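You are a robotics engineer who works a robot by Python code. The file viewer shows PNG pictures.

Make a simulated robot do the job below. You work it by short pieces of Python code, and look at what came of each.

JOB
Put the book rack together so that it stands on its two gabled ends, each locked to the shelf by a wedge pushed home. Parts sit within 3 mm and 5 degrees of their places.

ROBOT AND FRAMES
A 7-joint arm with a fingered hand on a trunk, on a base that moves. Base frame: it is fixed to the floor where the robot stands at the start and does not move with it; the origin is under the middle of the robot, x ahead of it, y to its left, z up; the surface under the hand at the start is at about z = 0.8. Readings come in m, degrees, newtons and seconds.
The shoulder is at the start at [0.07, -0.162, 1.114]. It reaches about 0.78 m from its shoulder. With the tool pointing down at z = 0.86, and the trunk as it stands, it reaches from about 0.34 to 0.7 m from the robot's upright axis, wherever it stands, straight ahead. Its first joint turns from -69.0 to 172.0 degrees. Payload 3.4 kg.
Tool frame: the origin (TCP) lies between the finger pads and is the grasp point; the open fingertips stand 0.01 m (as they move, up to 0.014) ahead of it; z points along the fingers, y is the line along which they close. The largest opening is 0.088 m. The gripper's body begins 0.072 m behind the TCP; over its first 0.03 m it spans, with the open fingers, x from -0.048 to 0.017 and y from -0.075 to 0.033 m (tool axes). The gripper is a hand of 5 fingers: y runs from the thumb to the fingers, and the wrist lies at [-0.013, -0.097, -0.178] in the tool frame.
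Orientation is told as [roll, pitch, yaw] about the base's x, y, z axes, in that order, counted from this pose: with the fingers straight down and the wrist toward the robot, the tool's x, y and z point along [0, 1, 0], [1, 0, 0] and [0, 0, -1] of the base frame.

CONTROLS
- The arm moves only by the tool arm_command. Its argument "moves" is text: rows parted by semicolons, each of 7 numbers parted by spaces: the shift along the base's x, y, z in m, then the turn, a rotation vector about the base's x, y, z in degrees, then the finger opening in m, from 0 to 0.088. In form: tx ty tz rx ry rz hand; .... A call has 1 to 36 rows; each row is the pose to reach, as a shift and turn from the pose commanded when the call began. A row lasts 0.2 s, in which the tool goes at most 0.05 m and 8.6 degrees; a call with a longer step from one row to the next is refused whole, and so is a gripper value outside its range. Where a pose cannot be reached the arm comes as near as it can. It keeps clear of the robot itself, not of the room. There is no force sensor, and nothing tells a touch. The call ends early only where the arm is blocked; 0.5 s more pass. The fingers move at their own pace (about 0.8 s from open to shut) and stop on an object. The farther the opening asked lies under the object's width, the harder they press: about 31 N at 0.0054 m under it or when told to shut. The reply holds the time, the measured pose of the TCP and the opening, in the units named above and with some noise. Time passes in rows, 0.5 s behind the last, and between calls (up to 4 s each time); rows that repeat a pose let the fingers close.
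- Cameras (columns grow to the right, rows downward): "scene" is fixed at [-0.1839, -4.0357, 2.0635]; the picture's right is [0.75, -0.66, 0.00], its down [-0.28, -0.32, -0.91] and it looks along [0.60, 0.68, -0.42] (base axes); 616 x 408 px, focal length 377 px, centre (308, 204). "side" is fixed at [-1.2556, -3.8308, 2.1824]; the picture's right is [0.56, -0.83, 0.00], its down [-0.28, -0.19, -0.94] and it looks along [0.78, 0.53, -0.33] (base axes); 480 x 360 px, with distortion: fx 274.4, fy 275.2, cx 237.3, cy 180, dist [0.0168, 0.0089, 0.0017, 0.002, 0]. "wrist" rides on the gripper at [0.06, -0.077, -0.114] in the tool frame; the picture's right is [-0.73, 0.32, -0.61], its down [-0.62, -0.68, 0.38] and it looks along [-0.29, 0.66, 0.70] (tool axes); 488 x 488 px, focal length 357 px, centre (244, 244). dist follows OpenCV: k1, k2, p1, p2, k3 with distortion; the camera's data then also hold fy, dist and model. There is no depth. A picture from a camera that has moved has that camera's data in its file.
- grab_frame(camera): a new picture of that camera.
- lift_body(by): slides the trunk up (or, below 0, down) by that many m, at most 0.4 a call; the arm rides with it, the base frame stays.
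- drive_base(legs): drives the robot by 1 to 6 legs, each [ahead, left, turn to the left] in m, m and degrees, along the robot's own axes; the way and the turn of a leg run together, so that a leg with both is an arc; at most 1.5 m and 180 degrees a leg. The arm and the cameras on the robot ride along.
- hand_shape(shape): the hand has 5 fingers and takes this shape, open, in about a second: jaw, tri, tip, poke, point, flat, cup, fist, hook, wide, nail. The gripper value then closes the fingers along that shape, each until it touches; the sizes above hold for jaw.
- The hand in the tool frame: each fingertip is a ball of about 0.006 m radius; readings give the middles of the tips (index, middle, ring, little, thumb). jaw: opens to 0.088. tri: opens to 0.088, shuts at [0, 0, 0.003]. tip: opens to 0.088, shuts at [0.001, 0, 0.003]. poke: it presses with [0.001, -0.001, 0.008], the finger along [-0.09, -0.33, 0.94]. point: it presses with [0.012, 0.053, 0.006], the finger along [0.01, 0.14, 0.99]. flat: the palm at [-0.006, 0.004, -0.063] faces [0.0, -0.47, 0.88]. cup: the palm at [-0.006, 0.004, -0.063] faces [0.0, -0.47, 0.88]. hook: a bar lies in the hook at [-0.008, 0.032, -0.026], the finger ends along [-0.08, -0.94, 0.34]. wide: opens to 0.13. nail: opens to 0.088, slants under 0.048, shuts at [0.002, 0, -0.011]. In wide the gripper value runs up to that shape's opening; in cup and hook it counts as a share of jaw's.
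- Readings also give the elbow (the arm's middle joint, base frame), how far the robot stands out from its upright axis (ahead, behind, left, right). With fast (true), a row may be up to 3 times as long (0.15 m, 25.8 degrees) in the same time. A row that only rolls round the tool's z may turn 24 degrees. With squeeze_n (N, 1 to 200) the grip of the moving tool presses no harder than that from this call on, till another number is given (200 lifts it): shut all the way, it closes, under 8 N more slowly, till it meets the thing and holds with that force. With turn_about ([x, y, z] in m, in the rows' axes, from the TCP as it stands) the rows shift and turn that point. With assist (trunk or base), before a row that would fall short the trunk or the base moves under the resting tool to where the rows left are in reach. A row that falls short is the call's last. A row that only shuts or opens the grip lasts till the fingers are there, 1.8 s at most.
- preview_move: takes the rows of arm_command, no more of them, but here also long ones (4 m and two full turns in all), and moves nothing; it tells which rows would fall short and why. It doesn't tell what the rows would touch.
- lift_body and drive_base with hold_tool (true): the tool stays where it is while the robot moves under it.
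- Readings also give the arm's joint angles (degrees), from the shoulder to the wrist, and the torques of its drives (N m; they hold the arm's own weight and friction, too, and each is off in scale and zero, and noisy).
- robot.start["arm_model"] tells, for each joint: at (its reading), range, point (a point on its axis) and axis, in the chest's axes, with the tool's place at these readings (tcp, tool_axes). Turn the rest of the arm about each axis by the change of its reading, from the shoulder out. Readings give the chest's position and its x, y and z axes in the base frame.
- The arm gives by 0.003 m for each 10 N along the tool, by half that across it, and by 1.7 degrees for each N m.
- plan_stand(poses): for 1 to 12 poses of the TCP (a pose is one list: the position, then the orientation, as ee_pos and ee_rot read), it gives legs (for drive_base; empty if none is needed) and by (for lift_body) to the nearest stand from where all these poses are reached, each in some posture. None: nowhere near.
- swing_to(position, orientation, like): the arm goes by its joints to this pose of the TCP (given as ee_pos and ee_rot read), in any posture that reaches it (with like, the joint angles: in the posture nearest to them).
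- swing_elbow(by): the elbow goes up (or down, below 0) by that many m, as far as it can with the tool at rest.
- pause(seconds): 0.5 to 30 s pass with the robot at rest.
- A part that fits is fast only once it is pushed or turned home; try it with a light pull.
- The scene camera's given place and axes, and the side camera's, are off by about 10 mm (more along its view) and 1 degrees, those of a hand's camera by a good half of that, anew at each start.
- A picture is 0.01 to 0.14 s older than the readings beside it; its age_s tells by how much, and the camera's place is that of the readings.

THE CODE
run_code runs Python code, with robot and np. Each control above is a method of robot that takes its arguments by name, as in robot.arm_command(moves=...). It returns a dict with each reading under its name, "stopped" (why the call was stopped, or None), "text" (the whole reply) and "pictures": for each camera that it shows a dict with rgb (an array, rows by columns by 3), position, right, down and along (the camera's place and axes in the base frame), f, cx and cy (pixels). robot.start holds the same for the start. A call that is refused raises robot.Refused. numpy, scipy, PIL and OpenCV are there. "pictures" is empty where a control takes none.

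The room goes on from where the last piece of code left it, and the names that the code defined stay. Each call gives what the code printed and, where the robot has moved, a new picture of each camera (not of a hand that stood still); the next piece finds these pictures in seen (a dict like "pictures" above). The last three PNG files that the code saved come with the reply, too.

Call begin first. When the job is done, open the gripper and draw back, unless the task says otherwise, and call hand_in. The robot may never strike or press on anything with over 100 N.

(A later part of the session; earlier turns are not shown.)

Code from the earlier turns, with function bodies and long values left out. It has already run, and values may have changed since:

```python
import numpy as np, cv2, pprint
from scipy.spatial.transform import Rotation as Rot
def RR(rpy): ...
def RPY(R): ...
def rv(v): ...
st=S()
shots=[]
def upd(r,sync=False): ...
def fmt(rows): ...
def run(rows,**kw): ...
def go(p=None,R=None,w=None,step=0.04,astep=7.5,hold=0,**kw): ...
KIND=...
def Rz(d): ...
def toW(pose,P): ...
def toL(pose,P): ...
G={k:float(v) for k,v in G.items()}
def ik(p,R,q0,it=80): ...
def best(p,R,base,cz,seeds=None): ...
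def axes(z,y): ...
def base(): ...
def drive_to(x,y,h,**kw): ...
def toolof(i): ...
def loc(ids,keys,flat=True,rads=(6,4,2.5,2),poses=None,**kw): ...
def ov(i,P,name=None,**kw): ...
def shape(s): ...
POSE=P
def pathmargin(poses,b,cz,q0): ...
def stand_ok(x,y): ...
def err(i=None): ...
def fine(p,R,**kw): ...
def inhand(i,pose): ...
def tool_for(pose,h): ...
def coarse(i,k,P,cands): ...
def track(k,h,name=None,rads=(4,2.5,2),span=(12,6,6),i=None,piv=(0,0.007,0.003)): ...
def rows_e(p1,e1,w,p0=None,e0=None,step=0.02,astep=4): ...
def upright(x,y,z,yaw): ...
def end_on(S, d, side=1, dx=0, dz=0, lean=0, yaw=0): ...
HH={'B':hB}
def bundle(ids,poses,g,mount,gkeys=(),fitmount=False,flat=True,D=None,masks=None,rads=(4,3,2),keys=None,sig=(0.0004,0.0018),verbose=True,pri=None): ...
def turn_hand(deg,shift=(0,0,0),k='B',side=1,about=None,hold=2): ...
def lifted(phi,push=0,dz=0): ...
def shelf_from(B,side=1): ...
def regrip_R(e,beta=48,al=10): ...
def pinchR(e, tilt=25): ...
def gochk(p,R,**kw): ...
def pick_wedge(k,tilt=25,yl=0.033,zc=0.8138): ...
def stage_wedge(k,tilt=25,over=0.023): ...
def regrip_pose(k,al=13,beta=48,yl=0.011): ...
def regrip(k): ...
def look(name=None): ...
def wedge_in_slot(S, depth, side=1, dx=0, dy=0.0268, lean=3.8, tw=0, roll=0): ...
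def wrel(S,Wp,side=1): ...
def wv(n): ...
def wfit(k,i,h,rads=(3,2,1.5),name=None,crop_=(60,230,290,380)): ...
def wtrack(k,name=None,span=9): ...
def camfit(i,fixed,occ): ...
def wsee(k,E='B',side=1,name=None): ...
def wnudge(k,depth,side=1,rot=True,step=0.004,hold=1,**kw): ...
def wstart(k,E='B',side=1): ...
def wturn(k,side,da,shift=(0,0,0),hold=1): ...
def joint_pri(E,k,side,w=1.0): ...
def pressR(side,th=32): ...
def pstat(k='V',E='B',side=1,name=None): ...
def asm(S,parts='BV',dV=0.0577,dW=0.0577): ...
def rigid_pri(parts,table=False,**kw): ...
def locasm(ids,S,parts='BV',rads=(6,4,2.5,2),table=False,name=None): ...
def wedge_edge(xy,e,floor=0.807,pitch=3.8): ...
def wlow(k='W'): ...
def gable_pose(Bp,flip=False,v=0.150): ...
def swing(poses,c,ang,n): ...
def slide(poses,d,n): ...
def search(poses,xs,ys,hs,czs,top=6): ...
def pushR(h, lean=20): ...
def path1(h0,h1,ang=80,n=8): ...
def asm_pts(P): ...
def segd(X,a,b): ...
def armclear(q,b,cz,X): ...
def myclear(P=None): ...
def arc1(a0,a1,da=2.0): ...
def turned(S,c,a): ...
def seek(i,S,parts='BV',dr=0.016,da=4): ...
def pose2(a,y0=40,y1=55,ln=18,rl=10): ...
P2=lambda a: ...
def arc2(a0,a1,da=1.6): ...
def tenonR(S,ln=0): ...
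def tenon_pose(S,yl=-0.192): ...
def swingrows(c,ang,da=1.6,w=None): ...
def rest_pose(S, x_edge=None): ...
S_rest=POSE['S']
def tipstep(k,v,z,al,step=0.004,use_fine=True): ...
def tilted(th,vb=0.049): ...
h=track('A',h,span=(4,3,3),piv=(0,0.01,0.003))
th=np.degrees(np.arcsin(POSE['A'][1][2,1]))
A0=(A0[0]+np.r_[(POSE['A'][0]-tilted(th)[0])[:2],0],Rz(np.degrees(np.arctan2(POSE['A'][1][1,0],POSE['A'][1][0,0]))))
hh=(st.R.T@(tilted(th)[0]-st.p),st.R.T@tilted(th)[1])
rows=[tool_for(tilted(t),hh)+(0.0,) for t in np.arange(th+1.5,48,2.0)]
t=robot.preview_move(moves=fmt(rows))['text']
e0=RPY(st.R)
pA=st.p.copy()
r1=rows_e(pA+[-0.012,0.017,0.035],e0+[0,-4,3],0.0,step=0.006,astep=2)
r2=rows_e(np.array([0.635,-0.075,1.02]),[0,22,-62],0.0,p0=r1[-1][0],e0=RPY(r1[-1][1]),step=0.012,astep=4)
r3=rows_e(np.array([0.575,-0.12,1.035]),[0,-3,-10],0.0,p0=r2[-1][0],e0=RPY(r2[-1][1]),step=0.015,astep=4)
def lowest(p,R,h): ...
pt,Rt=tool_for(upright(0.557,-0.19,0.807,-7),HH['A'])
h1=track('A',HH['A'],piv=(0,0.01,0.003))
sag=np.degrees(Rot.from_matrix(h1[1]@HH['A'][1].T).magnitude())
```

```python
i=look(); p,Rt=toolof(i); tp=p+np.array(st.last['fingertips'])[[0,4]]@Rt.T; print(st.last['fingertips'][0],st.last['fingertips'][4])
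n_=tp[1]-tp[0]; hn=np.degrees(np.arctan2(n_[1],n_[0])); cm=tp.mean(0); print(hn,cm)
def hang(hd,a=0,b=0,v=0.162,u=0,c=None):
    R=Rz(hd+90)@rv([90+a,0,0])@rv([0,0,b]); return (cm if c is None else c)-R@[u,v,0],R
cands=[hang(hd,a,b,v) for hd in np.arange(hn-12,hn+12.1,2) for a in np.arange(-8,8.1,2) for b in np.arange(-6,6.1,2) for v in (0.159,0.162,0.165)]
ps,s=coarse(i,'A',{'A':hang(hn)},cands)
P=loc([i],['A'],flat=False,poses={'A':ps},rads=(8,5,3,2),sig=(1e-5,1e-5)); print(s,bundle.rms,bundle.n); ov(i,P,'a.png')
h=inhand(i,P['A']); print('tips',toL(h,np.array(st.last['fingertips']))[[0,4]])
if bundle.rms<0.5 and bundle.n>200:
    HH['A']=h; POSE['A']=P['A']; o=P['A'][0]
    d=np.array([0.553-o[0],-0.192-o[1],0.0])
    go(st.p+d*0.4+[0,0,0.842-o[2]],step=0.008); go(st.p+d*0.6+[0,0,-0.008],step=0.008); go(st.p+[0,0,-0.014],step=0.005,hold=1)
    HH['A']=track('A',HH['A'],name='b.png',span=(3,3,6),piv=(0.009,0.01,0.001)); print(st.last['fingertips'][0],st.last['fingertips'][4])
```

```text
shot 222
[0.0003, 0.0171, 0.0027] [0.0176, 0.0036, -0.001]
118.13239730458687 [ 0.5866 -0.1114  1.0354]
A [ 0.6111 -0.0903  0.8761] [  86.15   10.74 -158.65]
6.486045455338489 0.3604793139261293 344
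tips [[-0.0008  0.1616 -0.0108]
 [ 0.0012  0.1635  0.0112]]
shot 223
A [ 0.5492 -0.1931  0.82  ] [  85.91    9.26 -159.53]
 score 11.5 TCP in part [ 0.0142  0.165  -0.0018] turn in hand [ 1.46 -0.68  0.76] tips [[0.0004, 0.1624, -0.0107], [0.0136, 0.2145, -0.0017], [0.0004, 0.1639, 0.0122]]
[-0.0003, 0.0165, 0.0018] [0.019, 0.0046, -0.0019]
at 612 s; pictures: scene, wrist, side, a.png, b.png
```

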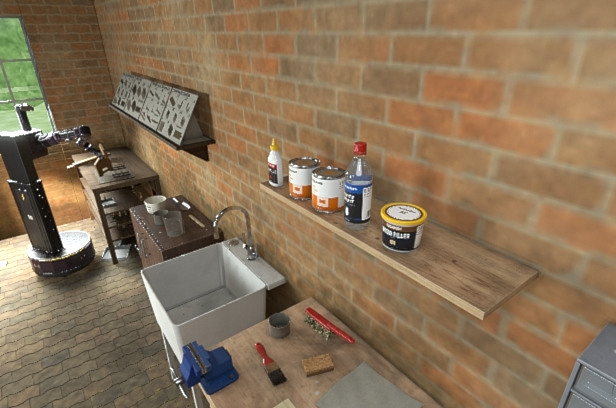

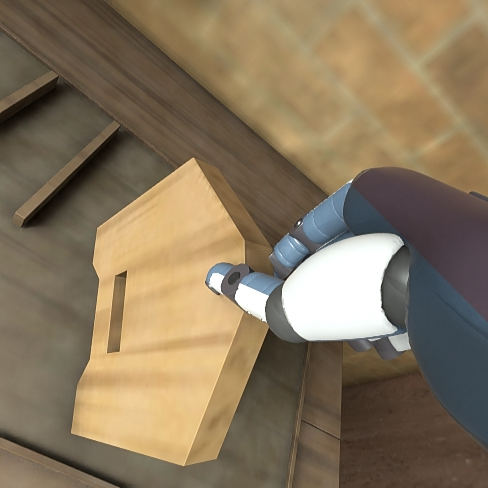

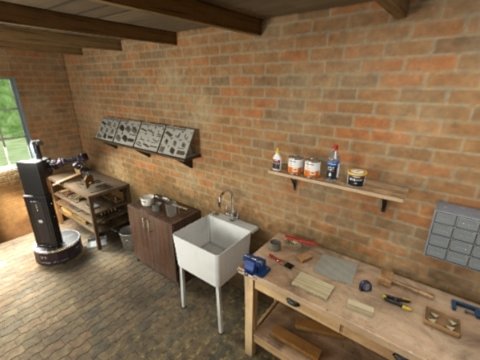

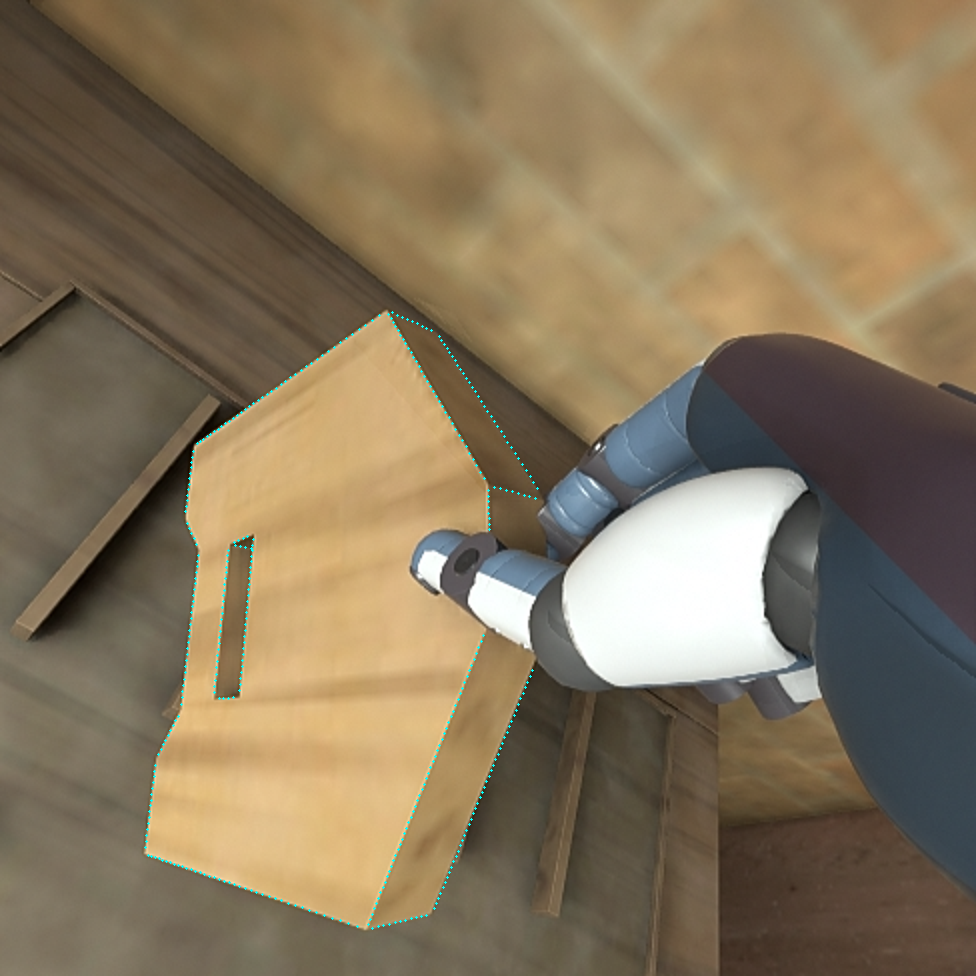

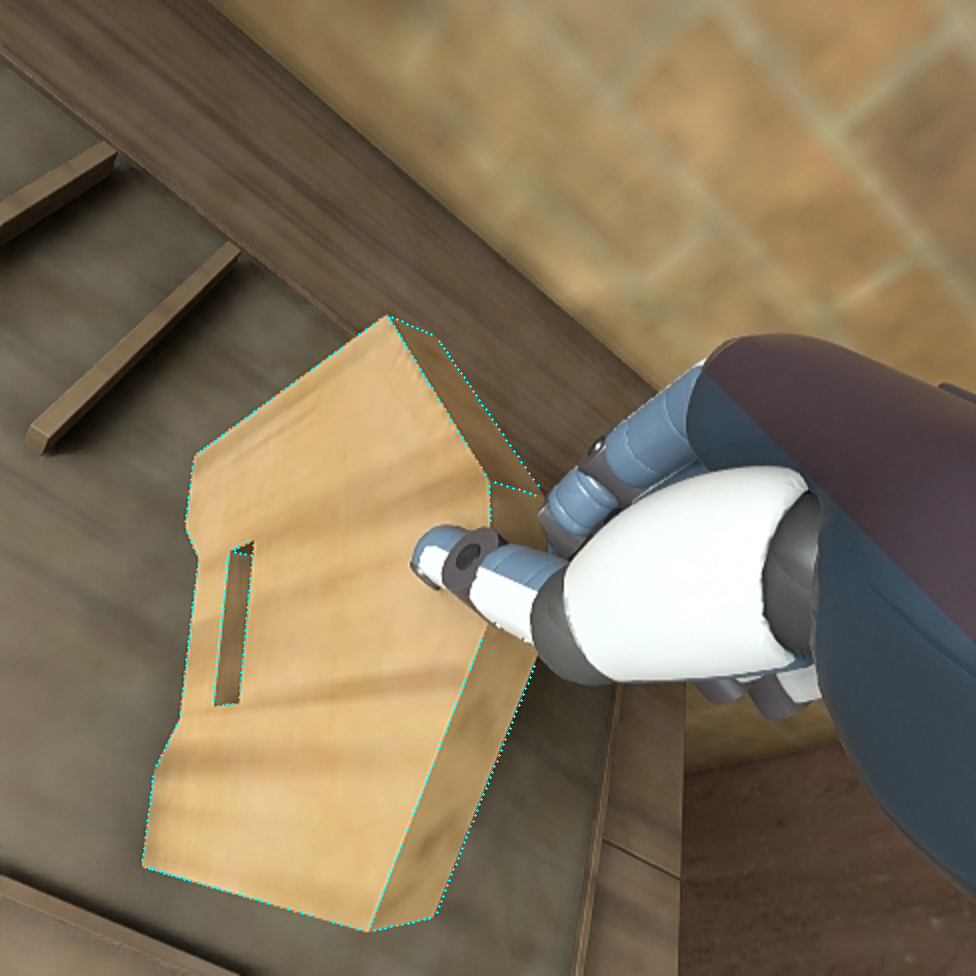

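```python
def endstat(k='A'):
    o,R=POSE[k]; f=toW(POSE[k],np.array([[0.075,0,0],[-0.075,0,0]]))
    print('   feet z',f[:,2].round(4),'centre',o[:2].round(4),'lean %.1f roll %.1f yaw %.1f'%(np.degrees(np.arcsin(R[2,2])),np.degrees(np.arcsin(R[2,0])),np.degrees(np.arctan2(R[1,0],R[0,0]))),st.last['fingertips'][0],st.last['fingertips'][4],'err',err()[0].round(4))
def pinchmid(): return np.array(st.last['fingertips'])[[0,4]].mean(0)
def retrack(k='A',name=None,sp=(4,4,14)):
    i=look(); p,Rt=toolof(i); tp=p+np.array(st.last['fingertips'])[[0,4]]@Rt.T; cm=tp.mean(0); n_=tp[1]-tp[0]; hn=np.degrees(np.arctan2(n_[1],n_[0]))
    o,R=POSE[k]; a0=-np.degrees(np.arcsin(R[2,2])); b0=np.degrees(np.arcsin(R[2,0])); loc_=toL(HH[k],retrack.mid)
    cands=[hang(hd,a0+a,b0+b,v,loc_[0],cm) for hd in np.arange(hn-sp[2],hn+sp[2]+.1,2) for a in np.arange(-sp[0],sp[0]+.1,2) for b in np.arange(-sp[1],sp[1]+.1,2) for v in (loc_[1]-0.002,loc_[1],loc_[1]+0.002)]
    ps,s=coarse(i,k,{k:hang(hn,a0,b0,loc_[1],loc_[0],cm)},cands)
    import io,contextlib
    with contextlib.redirect_stdout(io.StringIO()): P=loc([i],[k],flat=False,poses={k:ps},rads=(8,5,3,2),sig=(1e-5,1e-5))
    POSE[k]=P[k]; HH[k]=inhand(i,P[k]); retrack.mid=pinchmid(); print('fit %.1f %.2f %d'%(s,bundle.rms,bundle.n),'pinch in part',toL(HH[k],retrack.mid).round(4)); endstat(k)
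    if name: ov(i,P,name)
retrack.mid=pinchmid()
def stand_up(k='A',zf=0.807,turn=True,step=0.003):
    o,R=POSE[k]; yw=np.degrees(np.arctan2(R[1,0],R[0,0])); f=toW(POSE[k],np.array([[0.075,0,0],[-0.075,0,0]])); j=f[:,2].argmin()
    tgt=upright(0,0,zf,yw); off=np.r_[f[j][:2],zf]-toW(tgt,np.array([0.075*(1-2*j),0,0])); tgt=(tgt[0]+off*[1,1,0],tgt[1])
    lp=toL(HH[k],pinchmid()); c0=toW(POSE[k],lp); c1_=toW(tgt,lp); Qr=tgt[1]@R.T if turn else np.eye(3)
    return gochk(c1_+Qr@(st.p-c0),Qr@st.R,step=step,astep=1.5,hold=1)
endstat()
stand_up(); retrack(sp=(6,10,10))
stand_up(zf=0.8062,turn=False); retrack(name='a.png')
```

```text
feet z [0.8079 0.832 ] centre [ 0.5492 -0.1931] lean 4.0 roll -9.3 yaw -159.5 [-0.0003, 0.0165, 0.0018] [0.019, 0.0046, -0.0019] err [-0.0009  0.0015  0.0011]
shot 224
fit 10.4 0.35 348 pinch in part [0.0004 0.1628 0.0007]
   feet z [0.8086 0.8083] centre [ 0.5491 -0.1929] lean 0.1 roll 0.1 yaw -159.8 [-0.0003, 0.0165, 0.0018] [0.019, 0.0046, -0.0019] err [-0.0012  0.0012  0.0016]
shot 225
fit 11.7 0.35 348 pinch in part [0.0004 0.1626 0.0004]
   feet z [0.8078 0.8073] centre [ 0.5485 -0.1929] lean -0.0 roll 0.2 yaw -159.9 [-0.0003, 0.0165, 0.0018] [0.0185, 0.0051, -0.002] err [-0.0014  0.0014  0.0028]
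at 615 s; pictures: scene, wrist, side, a.png
```

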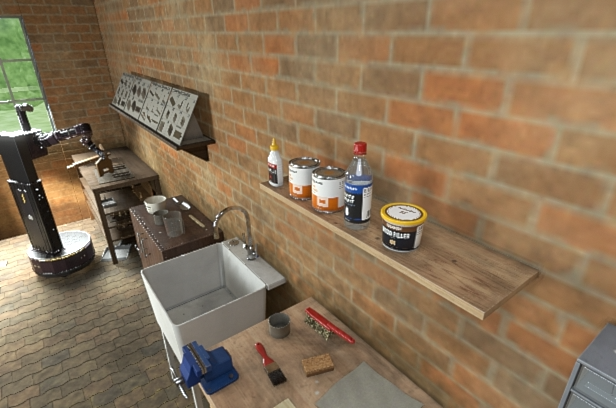

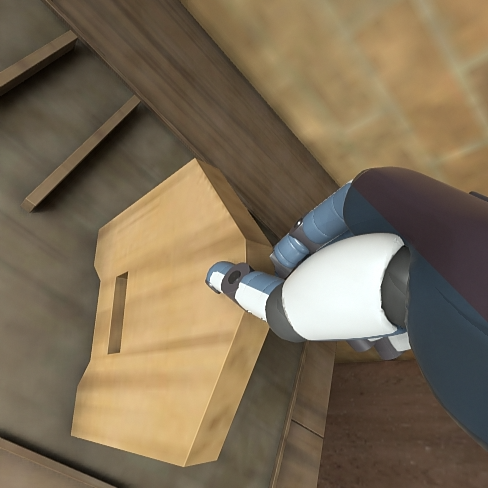

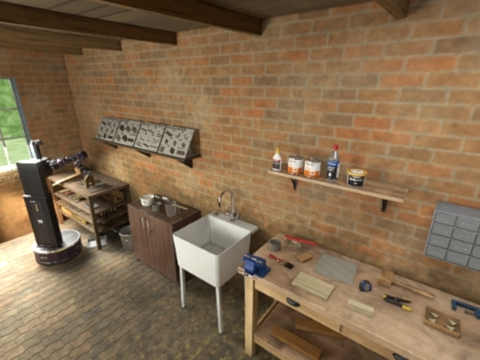

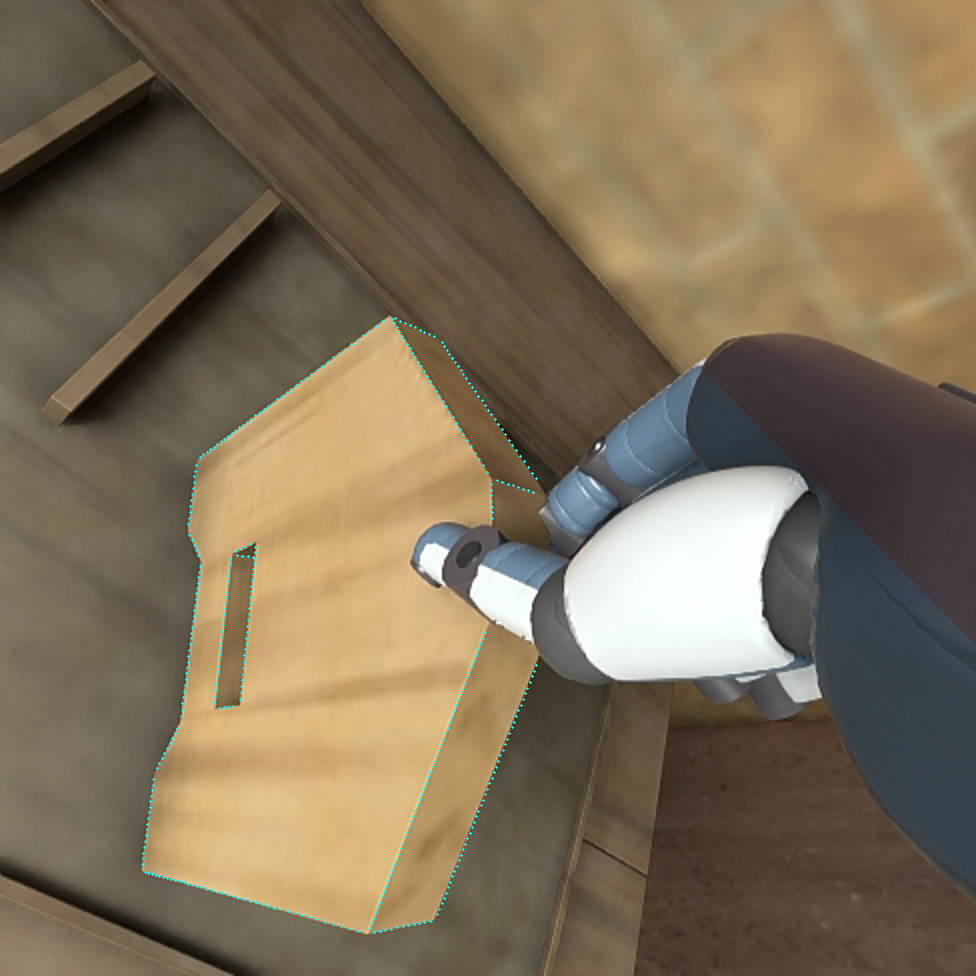

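```python
def plumb(k='A'):
    o,R=POSE[k]; lp=toL(HH[k],pinchmid()); n=R[:,2]*[1,1,0]; d=-(toW(POSE[k],np.array([0,lp[1],0]))-o)@n
    if abs(d)>0.0015: go(st.p+n*d,step=0.002,hold=1); return True
    return False
for sq in (15,10,6):
    go(hold=3,squeeze_n=sq); print(sq,st.last['width']); retrack(name='a.png')
    if plumb(): retrack(name='a.png')
print(st.last['text'])
```

```text
15 0.0114
shot 226
fit 11.1 0.35 348 pinch in part [0.0003 0.162  0.0011]
   feet z [0.8078 0.8075] centre [ 0.5488 -0.1927] lean 0.1 roll 0.1 yaw -159.8 [0.0002, 0.0173, 0.0029] [0.0191, 0.0041, -0.0019] err [-0.0015  0.0017  0.0029]
10 0.0126
shot 227
fit 11.2 0.35 344 pinch in part [ 0.0003  0.1624 -0.0004]
   feet z [0.8068 0.8064] centre [ 0.5488 -0.1917] lean 0.1 roll 0.1 yaw -159.7 [-0.0014, 0.0188, 0.0027] [0.0175, 0.0042, -0.0021] err [-0.0012  0.003   0.0023]
6 0.0106
shot 228
fit 10.7 0.35 345 pinch in part [-0.0003  0.1619  0.0003]
   feet z [0.8068 0.8064] centre [ 0.5489 -0.192 ] lean 0.2 roll 0.1 yaw -159.4 [-0.0009, 0.0205, 0.003] [0.0171, 0.0033, -0.0013] err [-0.0011  0.0034  0.0025]
time: 618.5
ee_pos: [0.5372, -0.1981, 0.9717]
ee_rot: [-7.8, 2.9, -10.5]
width: 0.0106
shape: tip
fingertips: [[-0.0009, 0.0205, 0.003], [-0.0067, -0.0021, -0.049], [-0.0205, -0.0041, -0.0547], [-0.0312, -0.005, -0.0587], [0.0171, 0.0033, -0.0013]]
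joint angles: [114.5, 52.2, -141.4, 122.1, 54.0, -75.2, 115.9]
joint torques: [7.61, -1.64, 2.11, -0.25, 0.04, 0.08, -0.25]
elbow: [0.4404, -0.3849, 1.3031]
joints allow a turn about the tool's z of: [30.0, -70.0]
trunk travel left (down, up): [-0.726, 0.214]
robot x, y, heading: [0.0146, -0.1757, 29.9]
stands out: [0.486, 0.261, 0.261, 0.472]
chest position: [0.0133, -0.1778, 1.2382]
chest axes: [[0.8664, 0.4993, 0.0004], [-0.4993, 0.8664, 0.0011], [0.0002, -0.0012, 1.0]]
at 619 s; pictures: scene, wrist, side, a.png
```

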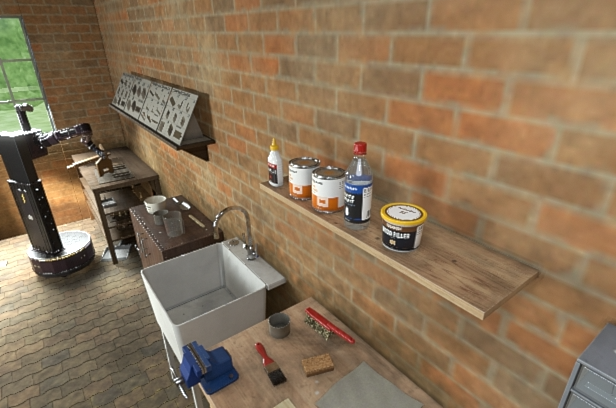

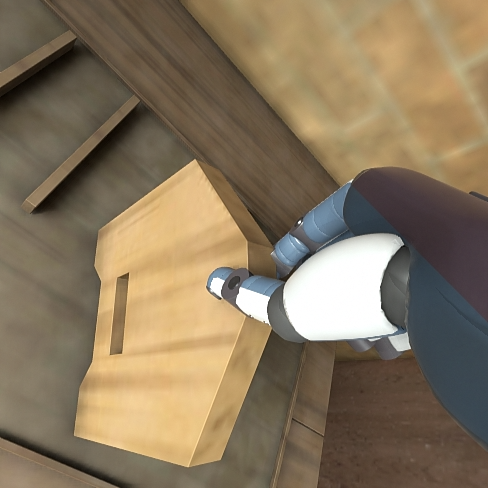

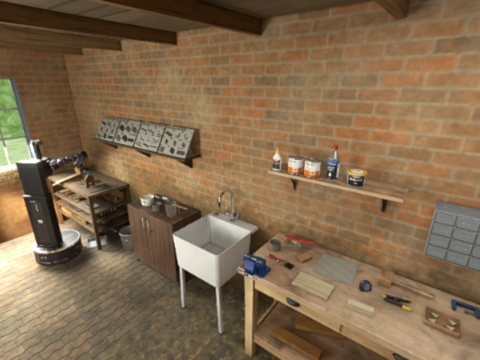

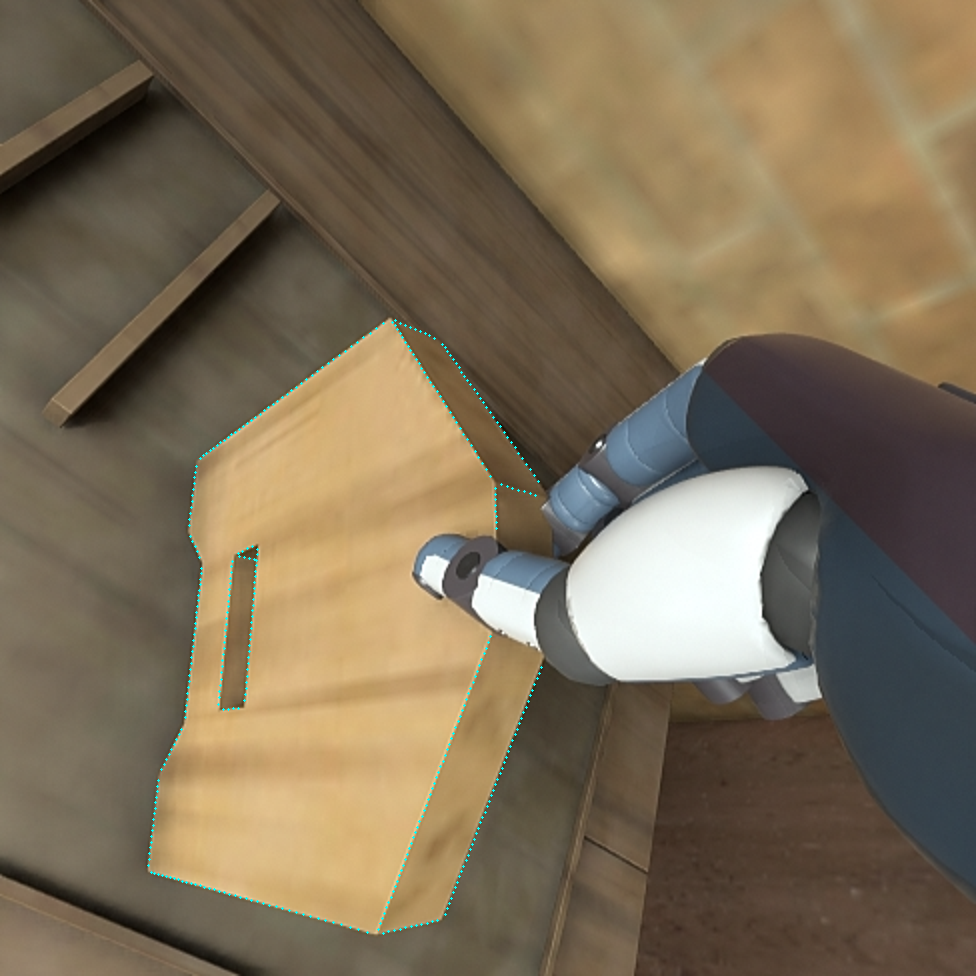

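```python
go(w=0.046,hold=4)
def standfit(k='A',name=None,span=60):
    i=look(); o,R=POSE[k]; yw=np.degrees(np.arctan2(R[1,0],R[0,0])); cands=[]
    for y_ in np.arange(yw-6,yw+span+.1,2):
        for dx in np.arange(-0.012,0.0121,0.004):
            for dy in np.arange(-0.012,0.0121,0.004): cands.append(upright(o[0]+dx,o[1]+dy,0.807,y_))
    ps,s=coarse(i,k,{k:POSE[k]},cands)
    import io,contextlib
    with contextlib.redirect_stdout(io.StringIO()): P=loc([i],[k],flat=False,poses={k:ps},rads=(8,5,3,2),sig=(1e-5,1e-5))
    POSE[k]=P[k]; h=inhand(i,P[k]); print('fit %.1f %.2f %d'%(s,bundle.rms,bundle.n),'tips in part',toL(h,np.array(st.last['fingertips']))[[0,4]].round(4).tolist()); endstat(k)
    if name: ov(i,P,name)
    return i
standfit(name='a.png')
```

```text
shot 229
fit 7.0 0.34 359 tips in part [[-0.0102, 0.1571, -0.0152], [0.0399, 0.1605, 0.014]]
   feet z [0.8081 0.8079] centre [ 0.5501 -0.1923] lean 0.6 roll 0.1 yaw -159.4 [0.0002, 0.0286, 0.0025] [-0.0005, -0.0295, 0.0018] err [-0.0001  0.0017  0.0001]
at 621 s; pictures: scene, wrist, side, a.png
```

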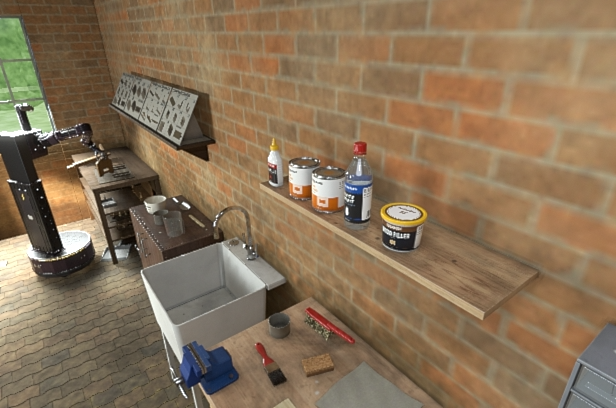

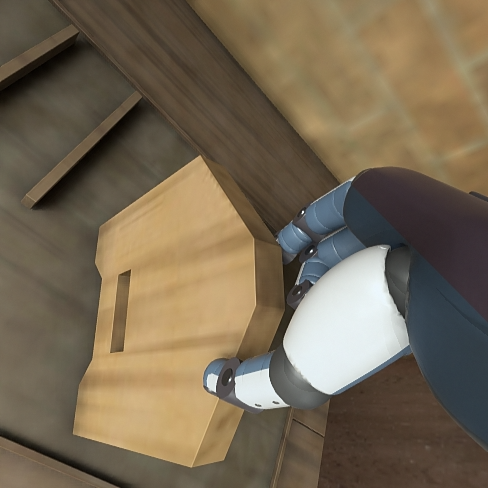

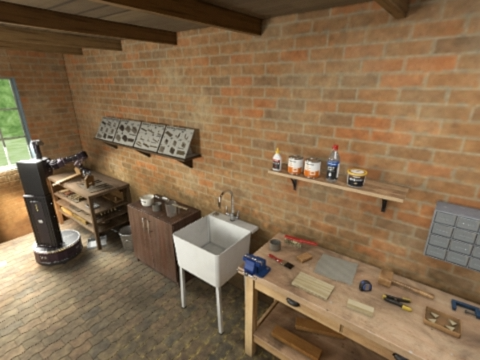

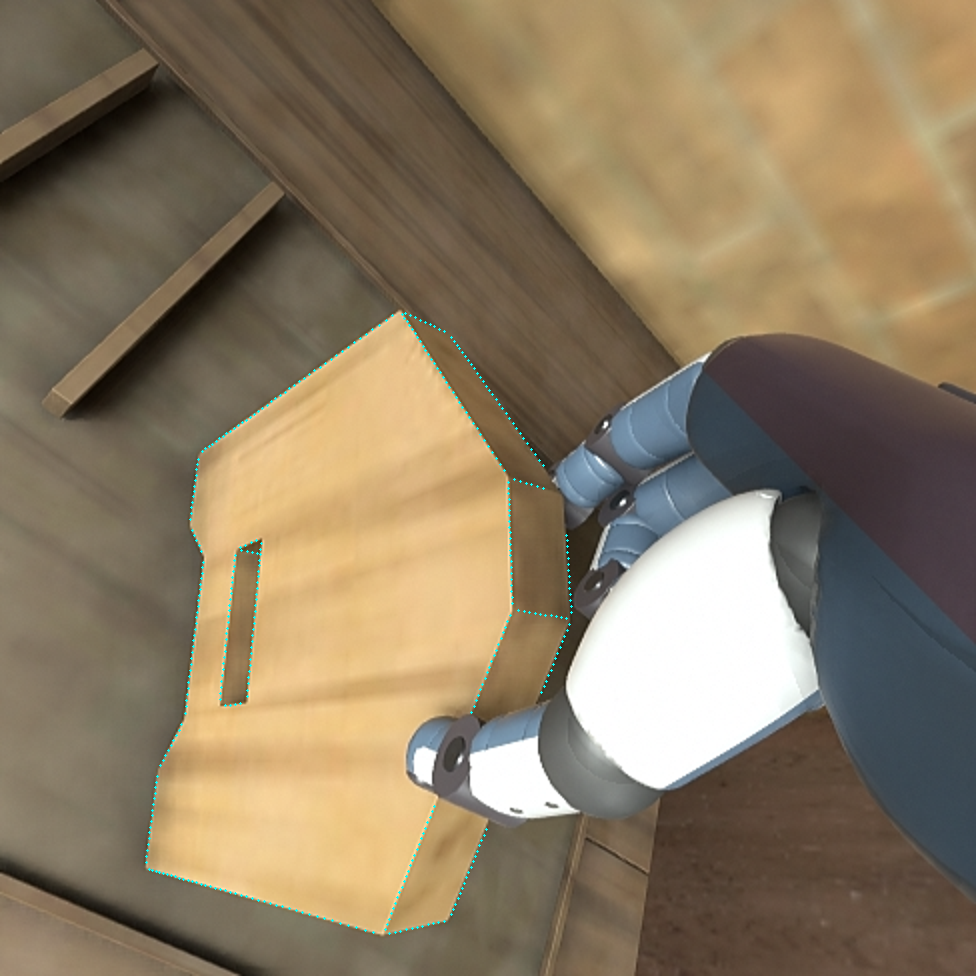

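```python
go(w=0.056,hold=2); go(w=0.07,hold=3); standfit(span=6)
go(st.p+[0,0,0.02],step=0.005); go(st.p+[0,0,0.05],step=0.015,hold=1); i1=standfit(span=6)
shape('jaw'); go(w=0.045,hold=2,squeeze_n=200)
def gable_grip(Ep,v=0.143,u=0.0):
    o,R=Ep; n=R[:,2]*[1,1,0]; n/=np.linalg.norm(n)
    if n[1]<0: n=-n
    Rt=axes(np.array([0,0,-1.]),n); return toW(Ep,np.array([0,v,0]))+Rt[:,0]*u,Rt
print(inhand(56,upright(0.557,-0.19,0.807,-7))[0], toL(HH['B'],np.zeros(3)))
pg,Rg=gable_grip(POSE['A']); print(pg,RPY(Rg))
rows=rows_e(pg+[0,0,0.09],RPY(Rg),st.w,step=0.03,astep=7); print(robot.preview_move(moves=fmt(rows+[(pg,Rg,st.w)]))['text'][:200])
```

```text
shot 230
fit 11.3 0.34 354 tips in part [[-0.0206, 0.1556, -0.0236], [0.05, 0.1616, 0.0196]]
   feet z [0.808  0.8078] centre [ 0.5501 -0.1922] lean -0.0 roll 0.1 yaw -159.4 [-0.0001, 0.0409, 0.0032] [0.0006, -0.042, 0.0013] err [-0.0001  0.0017 -0.    ]
shot 231
fit 9.0 0.38 308 tips in part [[-0.0203, 0.2263, -0.0231], [0.0503, 0.2323, 0.02]]
   feet z [0.8068 0.8066] centre [ 0.5483 -0.1934] lean 0.1 roll 0.1 yaw -159.4 [-0.0001, 0.0409, 0.0032] [0.0006, -0.042, 0.0013] err [-0.0015  0.0004 -0.0001]
[0.0028 0.0037 0.1441] [ 0.0003  0.145  -0.0014]
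[ 0.5486 -0.1935  0.9497] [  0.       0.     110.5555]
every row is in reach
fingertips at the last pose, as now bent (base frame): [[0.533, -0.168, 0.946], [0.547, -0.163, 0.946], [0.559, -0.158, 0.949], [0.57, -0.152, 0.959], [0.558, -0.22, 0.947]]
at 629 s; pictures: scene, wrist, side
```

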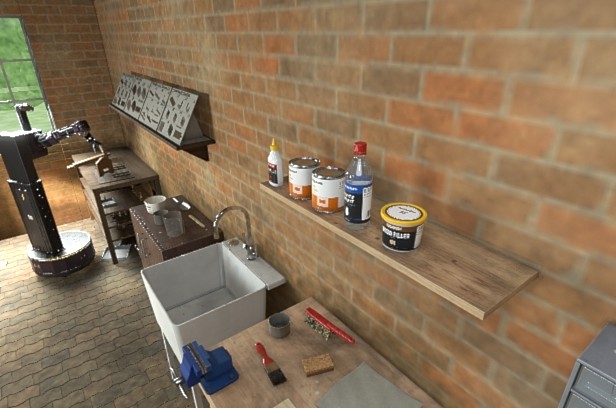

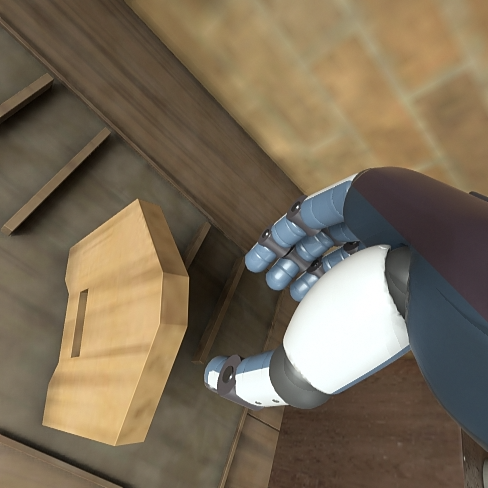

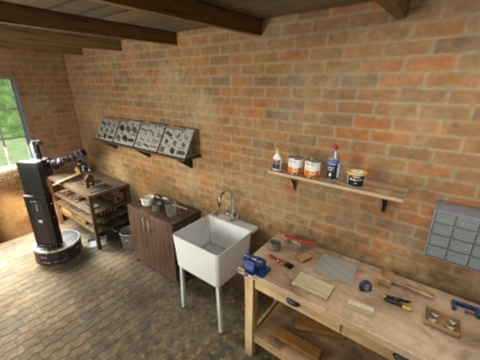

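```python
POSE['A']=upright(POSE['A'][0][0],POSE['A'][0][1],0.807,20.56)
run(rows+rows[-1:]*2); i1=look(); print(st.last['joint angles'])
P=loc([i1],['A'],flat=False,rads=(8,5,3,2)); POSE['A']=P['A']; pg,Rg=gable_grip(POSE['A']); pg[2]=0.950
fine(pg+[0,0,0.05],Rg,step=0.015,hold=2); i=look()
P=loc([i1,i],['A'],flat=False,rads=(5,3,2)); POSE['A']=P['A']; ov(i,{'A':P['A']},'a.png'); print(toL(inhand(i,P['A']),np.array(st.last['fingertips'])).round(4))
```

```text
shot 232
[106.2, 69.4, -115.6, 92.1, 130.9, -63.7, -71.7]
A [ 0.5509 -0.1943  0.8075] [89.96 -0.03 20.61]
shot 233
A [ 0.5506 -0.194   0.807 ] [89.97 -0.05 20.58]
[[-0.0043  0.1888 -0.0264]
 [ 0.0092  0.1894 -0.0271]
 [ 0.0232  0.1917 -0.0281]
 [ 0.0357  0.2035 -0.0294]
 [ 0.      0.19    0.0291]]
at 634 s; pictures: scene, wrist, side, a.png
```

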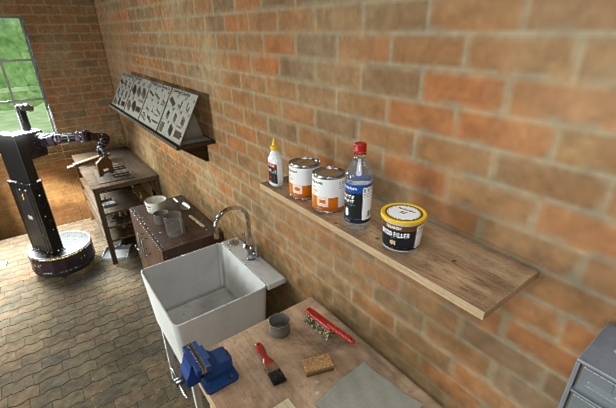

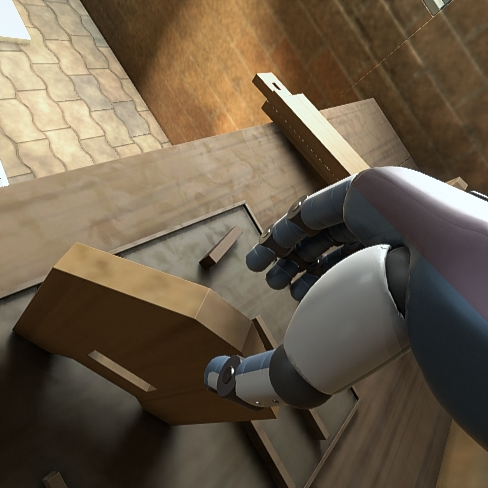

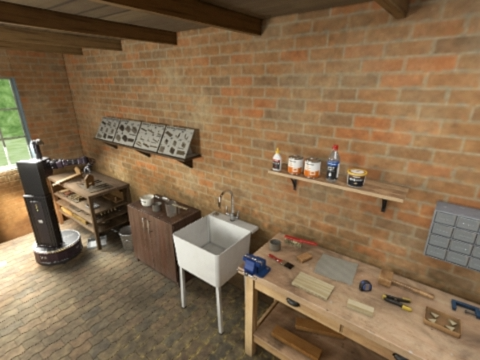

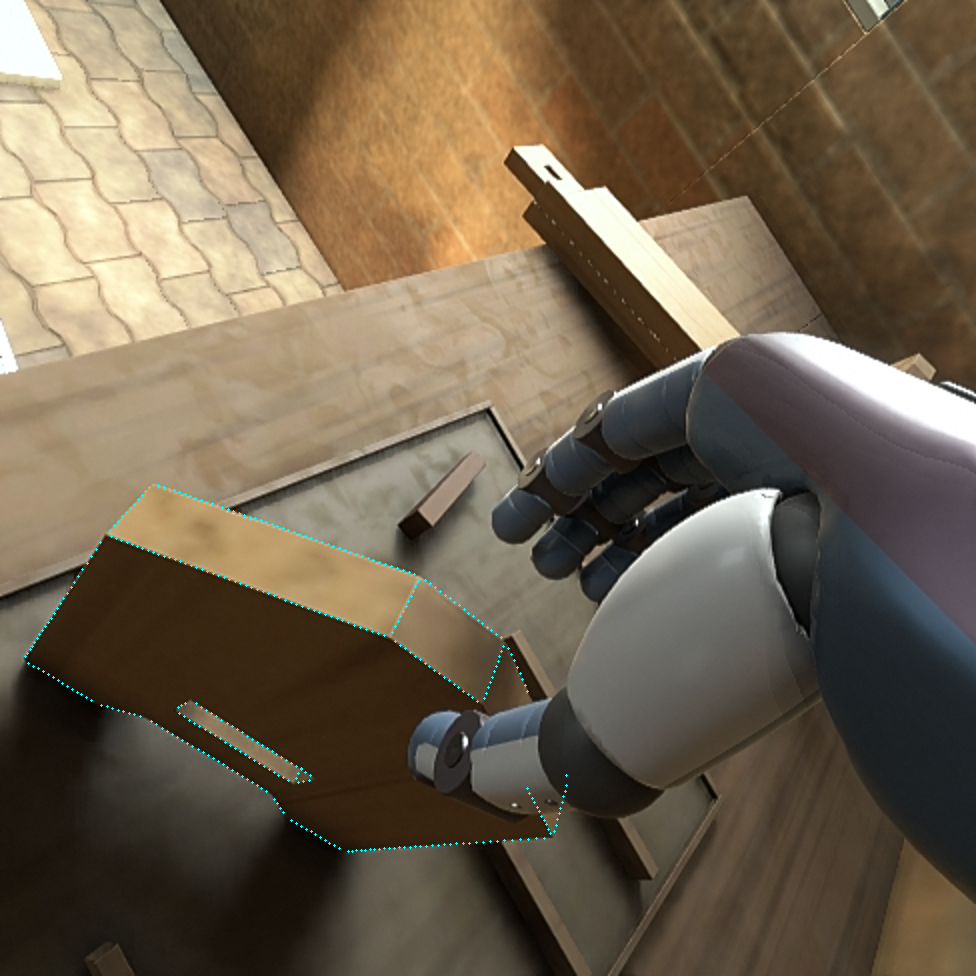

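```python
pg,Rg=gable_grip(POSE['A']); pg[2]=0.9505
fine(pg+[0,0,0.012],Rg,step=0.012,hold=1); fine(pg,Rg,step=0.006,hold=1); i=look()
P=loc([i],['A'],flat=False,rads=(4,3,2)); h=inhand(i,P['A']); print(toL(h,np.array(st.last['fingertips'])).round(4))
go(w=0.03,hold=1); go(w=0.0,hold=4,squeeze_n=200); print(st.last['width'],st.last['fingertips'])
h=track('A',h,span=(4.5,3,9))
go(st.p+[0,0,0.02],step=0.005); go(st.p+[0,0,0.04],step=0.015,hold=2)
HH['A']=track('A',h,name='a.png',span=(4.5,3,6)); print(HH['A'][0],HH['A'][1].round(2),st.last['text'])
```

```text
shot 234
A [ 0.5506 -0.1949  0.8069] [89.97 -0.07 20.52]
[[-0.0036  0.1391 -0.0252]
 [ 0.0099  0.1396 -0.0261]
 [ 0.0239  0.1419 -0.0271]
 [ 0.0365  0.1536 -0.0286]
 [ 0.0013  0.1405  0.0303]]
0.0084 [[0.0061, 0.0112, 0.0032], [-0.0107, 0.0111, 0.0034], [-0.0228, 0.0089, 0.0], [-0.0347, 0.0072, -0.0108], [0.0026, -0.0121, 0.002]]
shot 235
A [ 0.5503 -0.1977  0.807 ] [89.62 -0.09 12.  ]
 score 10.8 TCP in part [ 0.0023  0.1422 -0.    ] turn in hand [ 0.25 -0.02  8.58] tips [[-0.0054, 0.1391, -0.0101], [0.0112, 0.1388, -0.0126], [0.0016, 0.1402, 0.0123]]
shot 236
A [ 0.548  -0.1946  0.8674] [90.25  0.11 11.78]
 score 10.8 TCP in part [ 0.0024  0.1425 -0.    ] turn in hand [-0.66  0.07  0.05] tips [[-0.0046, 0.1389, -0.0111], [0.0089, 0.1394, -0.0125], [0.002, 0.1406, 0.0116]]
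[0.0015 0.0017 0.1425] [[-0.99  0.01  0.16]
 [-0.16 -0.01 -0.99]
 [-0.   -1.    0.01]] time: 641.7
ee_pos: [0.5496, -0.194, 1.0095]
ee_rot: [0.5, 0.3, 110.8]
width: 0.0082
shape: jaw
fingertips: [[0.0052, 0.0121, 0.0035], [-0.0083, 0.0114, 0.0029], [-0.0228, 0.0089, 0.0], [-0.0353, 0.0074, -0.0107], [0.0022, -0.0114, 0.002]]
joint angles: [98.5, 68.7, -113.2, 90.3, 129.8, -60.4, -74.7]
joint torques: [11.68, -0.86, 6.33, -0.4, 0.58, 0.06, 0.06]
elbow: [0.4131, -0.456, 1.2559]
joints allow a turn about the tool's z of: [170.0, -40.0]
trunk travel left (down, up): [-0.734, 0.206]
robot x, y, heading: [0.0146, -0.1757, 29.9]
stands out: [0.511, 0.261, 0.261, 0.507]
chest position: [0.0154, -0.1781, 1.2478]
chest axes: [[0.8665, 0.4993, -0.0008], [-0.4993, 0.8664, 0.0025], [0.002, -0.0017, 1.0]]
at 642 s; pictures: scene, wrist, side, a.png
```

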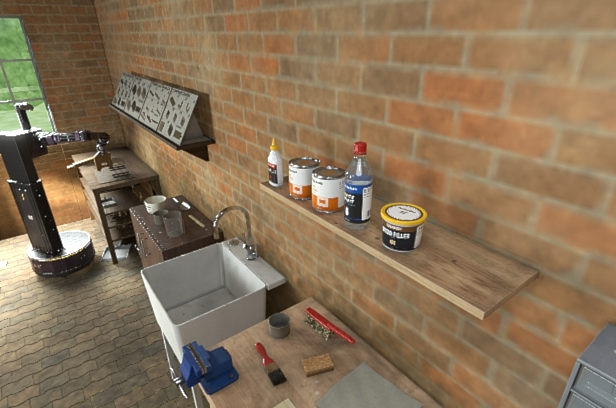

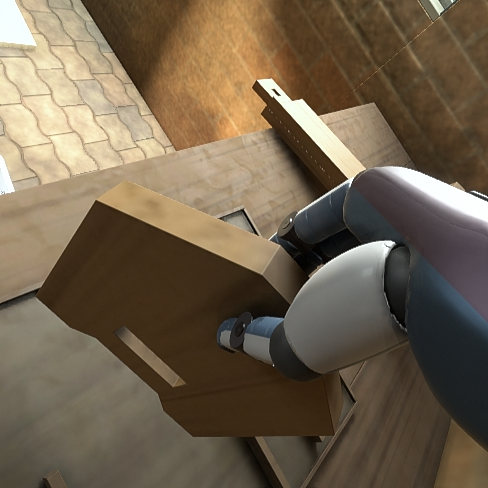

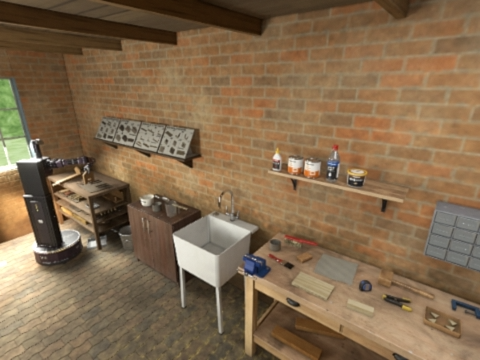

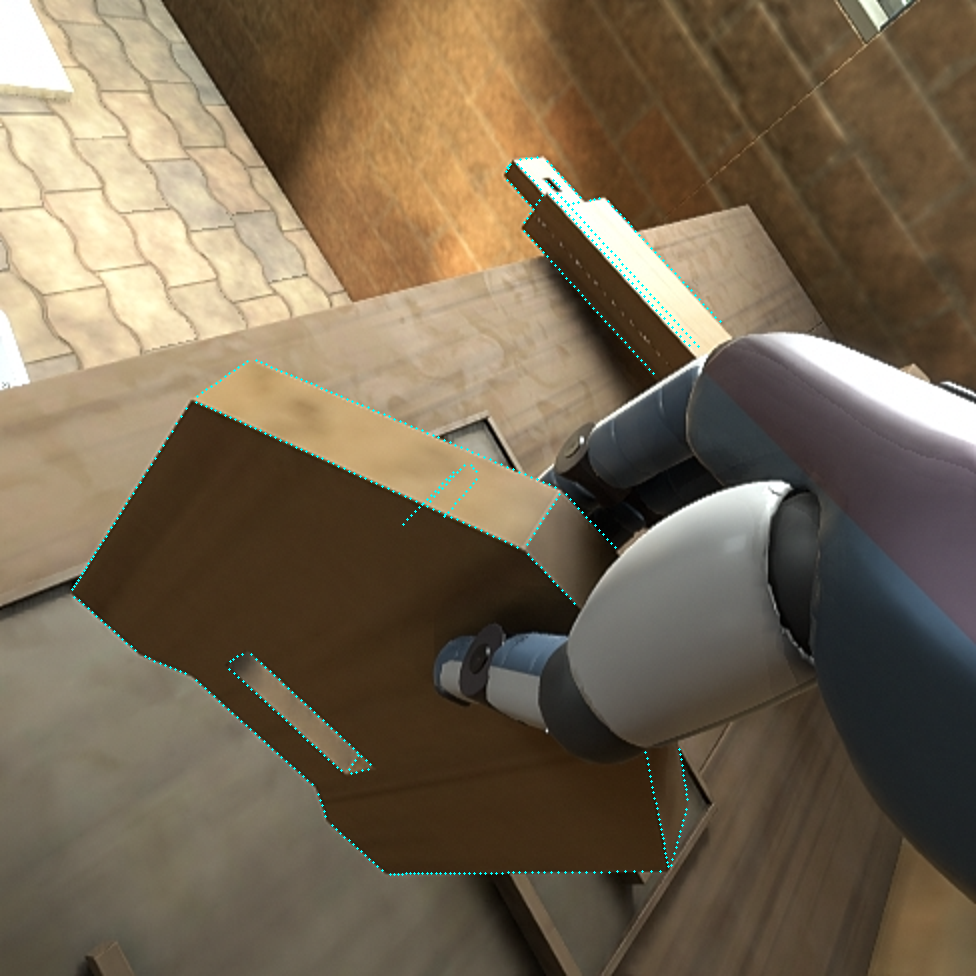

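```python
POSE['S']=S_rest; S=S_rest
def seqA(S,h):
    ps=[tool_for(end_on(S,d,-1),h) for d in (0.085,0.06,0.03,0.0)]
    cB=toW(asm(S)['B'],np.array([0,0,0.009])); sd_=S[1][:,0]; dx=S[1][:,1]*[1,1,0]; dx/=np.linalg.norm(dx)
    for a,sh in ((5,0),(11,0),(11,0.06),(11,0.13)):
        Qr=rv(-sd_*a); Sn=(cB+Qr@(S[0]-cB)+dx*sh,Qr@S[1]); ps.append(tool_for(end_on(Sn,0,-1),h))
    return ps
ps=seqA(S,HH['A'])
for p,R in ps: print(p.round(3),RPY(R).round(1))
for bb in [(0.078,0.09,90),(0.07,0.05,90),(0.04,0.09,90),(0.07,0.12,100),(0.07,0.05,80),(0.03,0.05,80)]:
    for cz in (1.33,1.40):
        q,e,m=ik(Rz(bb[2]).T@(ps[0][0]-[bb[0],bb[1],cz]),Rz(bb[2]).T@ps[0][1],[46,62,-110,102,104,-21,-82])
        m,qs=pathmargin(ps,bb,cz,q); print(bb,cz,stand_ok(*bb[:2]),round(m),qs[0],qs[-1])
```

```text
[0.262 0.334 0.876] [   1.9   10.3 -173.8]
[0.287 0.333 0.881] [   1.9   10.3 -173.8]
[0.317 0.331 0.886] [   1.9   10.3 -173.8]
[0.346 0.33  0.891] [   1.9   10.3 -173.8]
[0.355 0.329 0.919] [   1.1    5.3 -173.9]
[0.369 0.329 0.952] [   0.2   -0.6 -174. ]
[0.429 0.325 0.952] [   0.2   -0.6 -174. ]
[0.499 0.322 0.952] [   0.2   -0.6 -174. ]
(0.078, 0.09, 90) 1.33 True 21 [ 23.  66. -73. 119.  67. -46. -50.] [  20.   92.  -69.   88.  139.  -60. -131.]
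(0.078, 0.09, 90) 1.4 True 14 [ 17.  58. -71. 104.  68. -42. -59.] [ -16.   74.  -22.   76.  122.  -67. -128.]
(0.07, 0.05, 90) 1.33 True 12 [ 30.  64. -74. 112.  76. -48. -56.] [   3.   85.  -40.   80.  131.  -69. -124.]
(0.07, 0.05, 90) 1.4 True 9 [ 23.  56. -72.  97.  76. -45. -66.] [   6.   72.  -40.   67.  121.  -72. -128.]
(0.04, 0.09, 90) 1.33 True 14 [ 21.  71. -70. 116.  75. -44. -60.] [  17.   90.  -64.   77.  141.  -67. -137.]
(0.04, 0.09, 90) 1.4 True 7 [ 15.  62. -69. 101.  76. -41. -69.] [  -7.   73.  -29.   64.  123.  -74. -135.]
(0.07, 0.12, 100) 1.33 True 15 [  6.  78. -69. 125.  58. -31. -40.] [  83.  110. -132.   88.  135.  -63. -136.]
(0.07, 0.12, 100) 1.4 True -28 [  4.  68. -70. 109.  61. -27. -50.] [  -7.   89.  -70.   76.  164.  -52. -162.]
(0.07, 0.05, 80) 1.33 True 6 [ 42.  53. -84. 108.  77. -53. -58.] [  46.   74.  -75.   77.  123.  -75. -118.]
(0.07, 0.05, 80) 1.4 True 8 [ 33.  46. -79.  93.  76. -50. -68.] [  37.   64.  -69.   64.  120.  -73. -126.]
(0.03, 0.05, 80) 1.33 True 1 [ 41.  58. -81. 105.  83. -54. -67.] [  52.   72.  -81.   65.  126.  -80. -126.]
(0.03, 0.05, 80) 1.4 True 1 [ 32.  50. -77.  90.  82. -51. -77.] [  41.   61.  -73.   49.  123.  -80. -135.]
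at 642 s; pictures: none, as the robot has not moved
```

```python
upd(robot.lift_body(by=1.40-st.last['chest position'][2]),True)
drive_to(0.04,0.09,30); drive_to(0.078,0.09,90); print(st.p,RPY(st.R))
HH['A']=track('A',HH['A'],span=(3,3,4.5))
p_,R_=tool_for(end_on(S,0.10,-1),HH['A'])
gochk(np.array([0.27,0.40,1.08]),RR([0,5,180]),step=0.03,astep=4)
upd(robot.lift_body(by=1.36-st.last['chest position'][2]),True)
gochk(p_+[0,0,0.08],R_,step=0.025,astep=4,hold=2)
HH['A']=track('A',HH['A'],span=(3,3,4.5)); i=len(shots)-1
ov(i,{k:POSE[k] for k in 'SA'},'a.png'); print(st.last['text'])
```

```text
base [0.0366, 0.0819, 29.8] None [0.512, 0.261, 0.261, 0.506]
base [0.0781, 0.0895, 90.1] None [0.512, 0.261, 0.261, 0.507]
[0.3602 0.5481 1.1616] [  0.4   0.2 171. ]
shot 237
A [0.3573 0.5507 1.0198] [91.22 -0.57 74.54]
 score 10.8 TCP in part [ 0.0007  0.1427 -0.0002] turn in hand [-0.7  -0.74 -2.53] tips [[-0.0059, 0.139, -0.0115], [0.0092, 0.139, -0.0117], [0.0019, 0.1412, 0.0126]]
shot 238
A [0.2719 0.3298 0.8098] [80.93 -0.26 86.56]
 score 11.3 TCP in part [ 0.0008  0.1433 -0.0001] turn in hand [-0.81 -0.08  0.74] tips [[-0.006, 0.1394, -0.0113], [0.0091, 0.1394, -0.0117], [0.0028, 0.1404, 0.0128]]
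time: 655.3
ee_pos: [0.2477, 0.3313, 0.952]
ee_rot: [2.1, 11.1, -176.2]
width: 0.0083
shape: jaw
fingertips: [[0.0052, 0.0121, 0.0035], [-0.0098, 0.0106, 0.0033], [-0.0235, 0.009, 0.0], [-0.0348, 0.008, -0.0105], [-0.0005, -0.013, 0.0033]]
joint angles: [71.8, 65.7, -125.9, 129.9, 58.2, -34.5, -22.1]
joint torques: [7.63, 2.87, 3.43, 2.56, 0.24, 0.45, -0.04]
elbow: [0.5101, 0.3032, 1.2988]
joints allow a turn about the tool's z of: [80.0, -160.0]
trunk travel left (down, up): [-0.849, 0.091]
robot x, y, heading: [0.0781, 0.0895, 90.0]
stands out: [0.309, 0.261, 0.261, 0.507]
chest position: [0.0802, 0.092, 1.3606]
chest axes: [[-0.0019, 1.0, -0.0004], [-1.0, -0.0019, 0.0021], [0.0021, 0.0004, 1.0]]
at 655 s; pictures: scene, wrist, side, a.png
```

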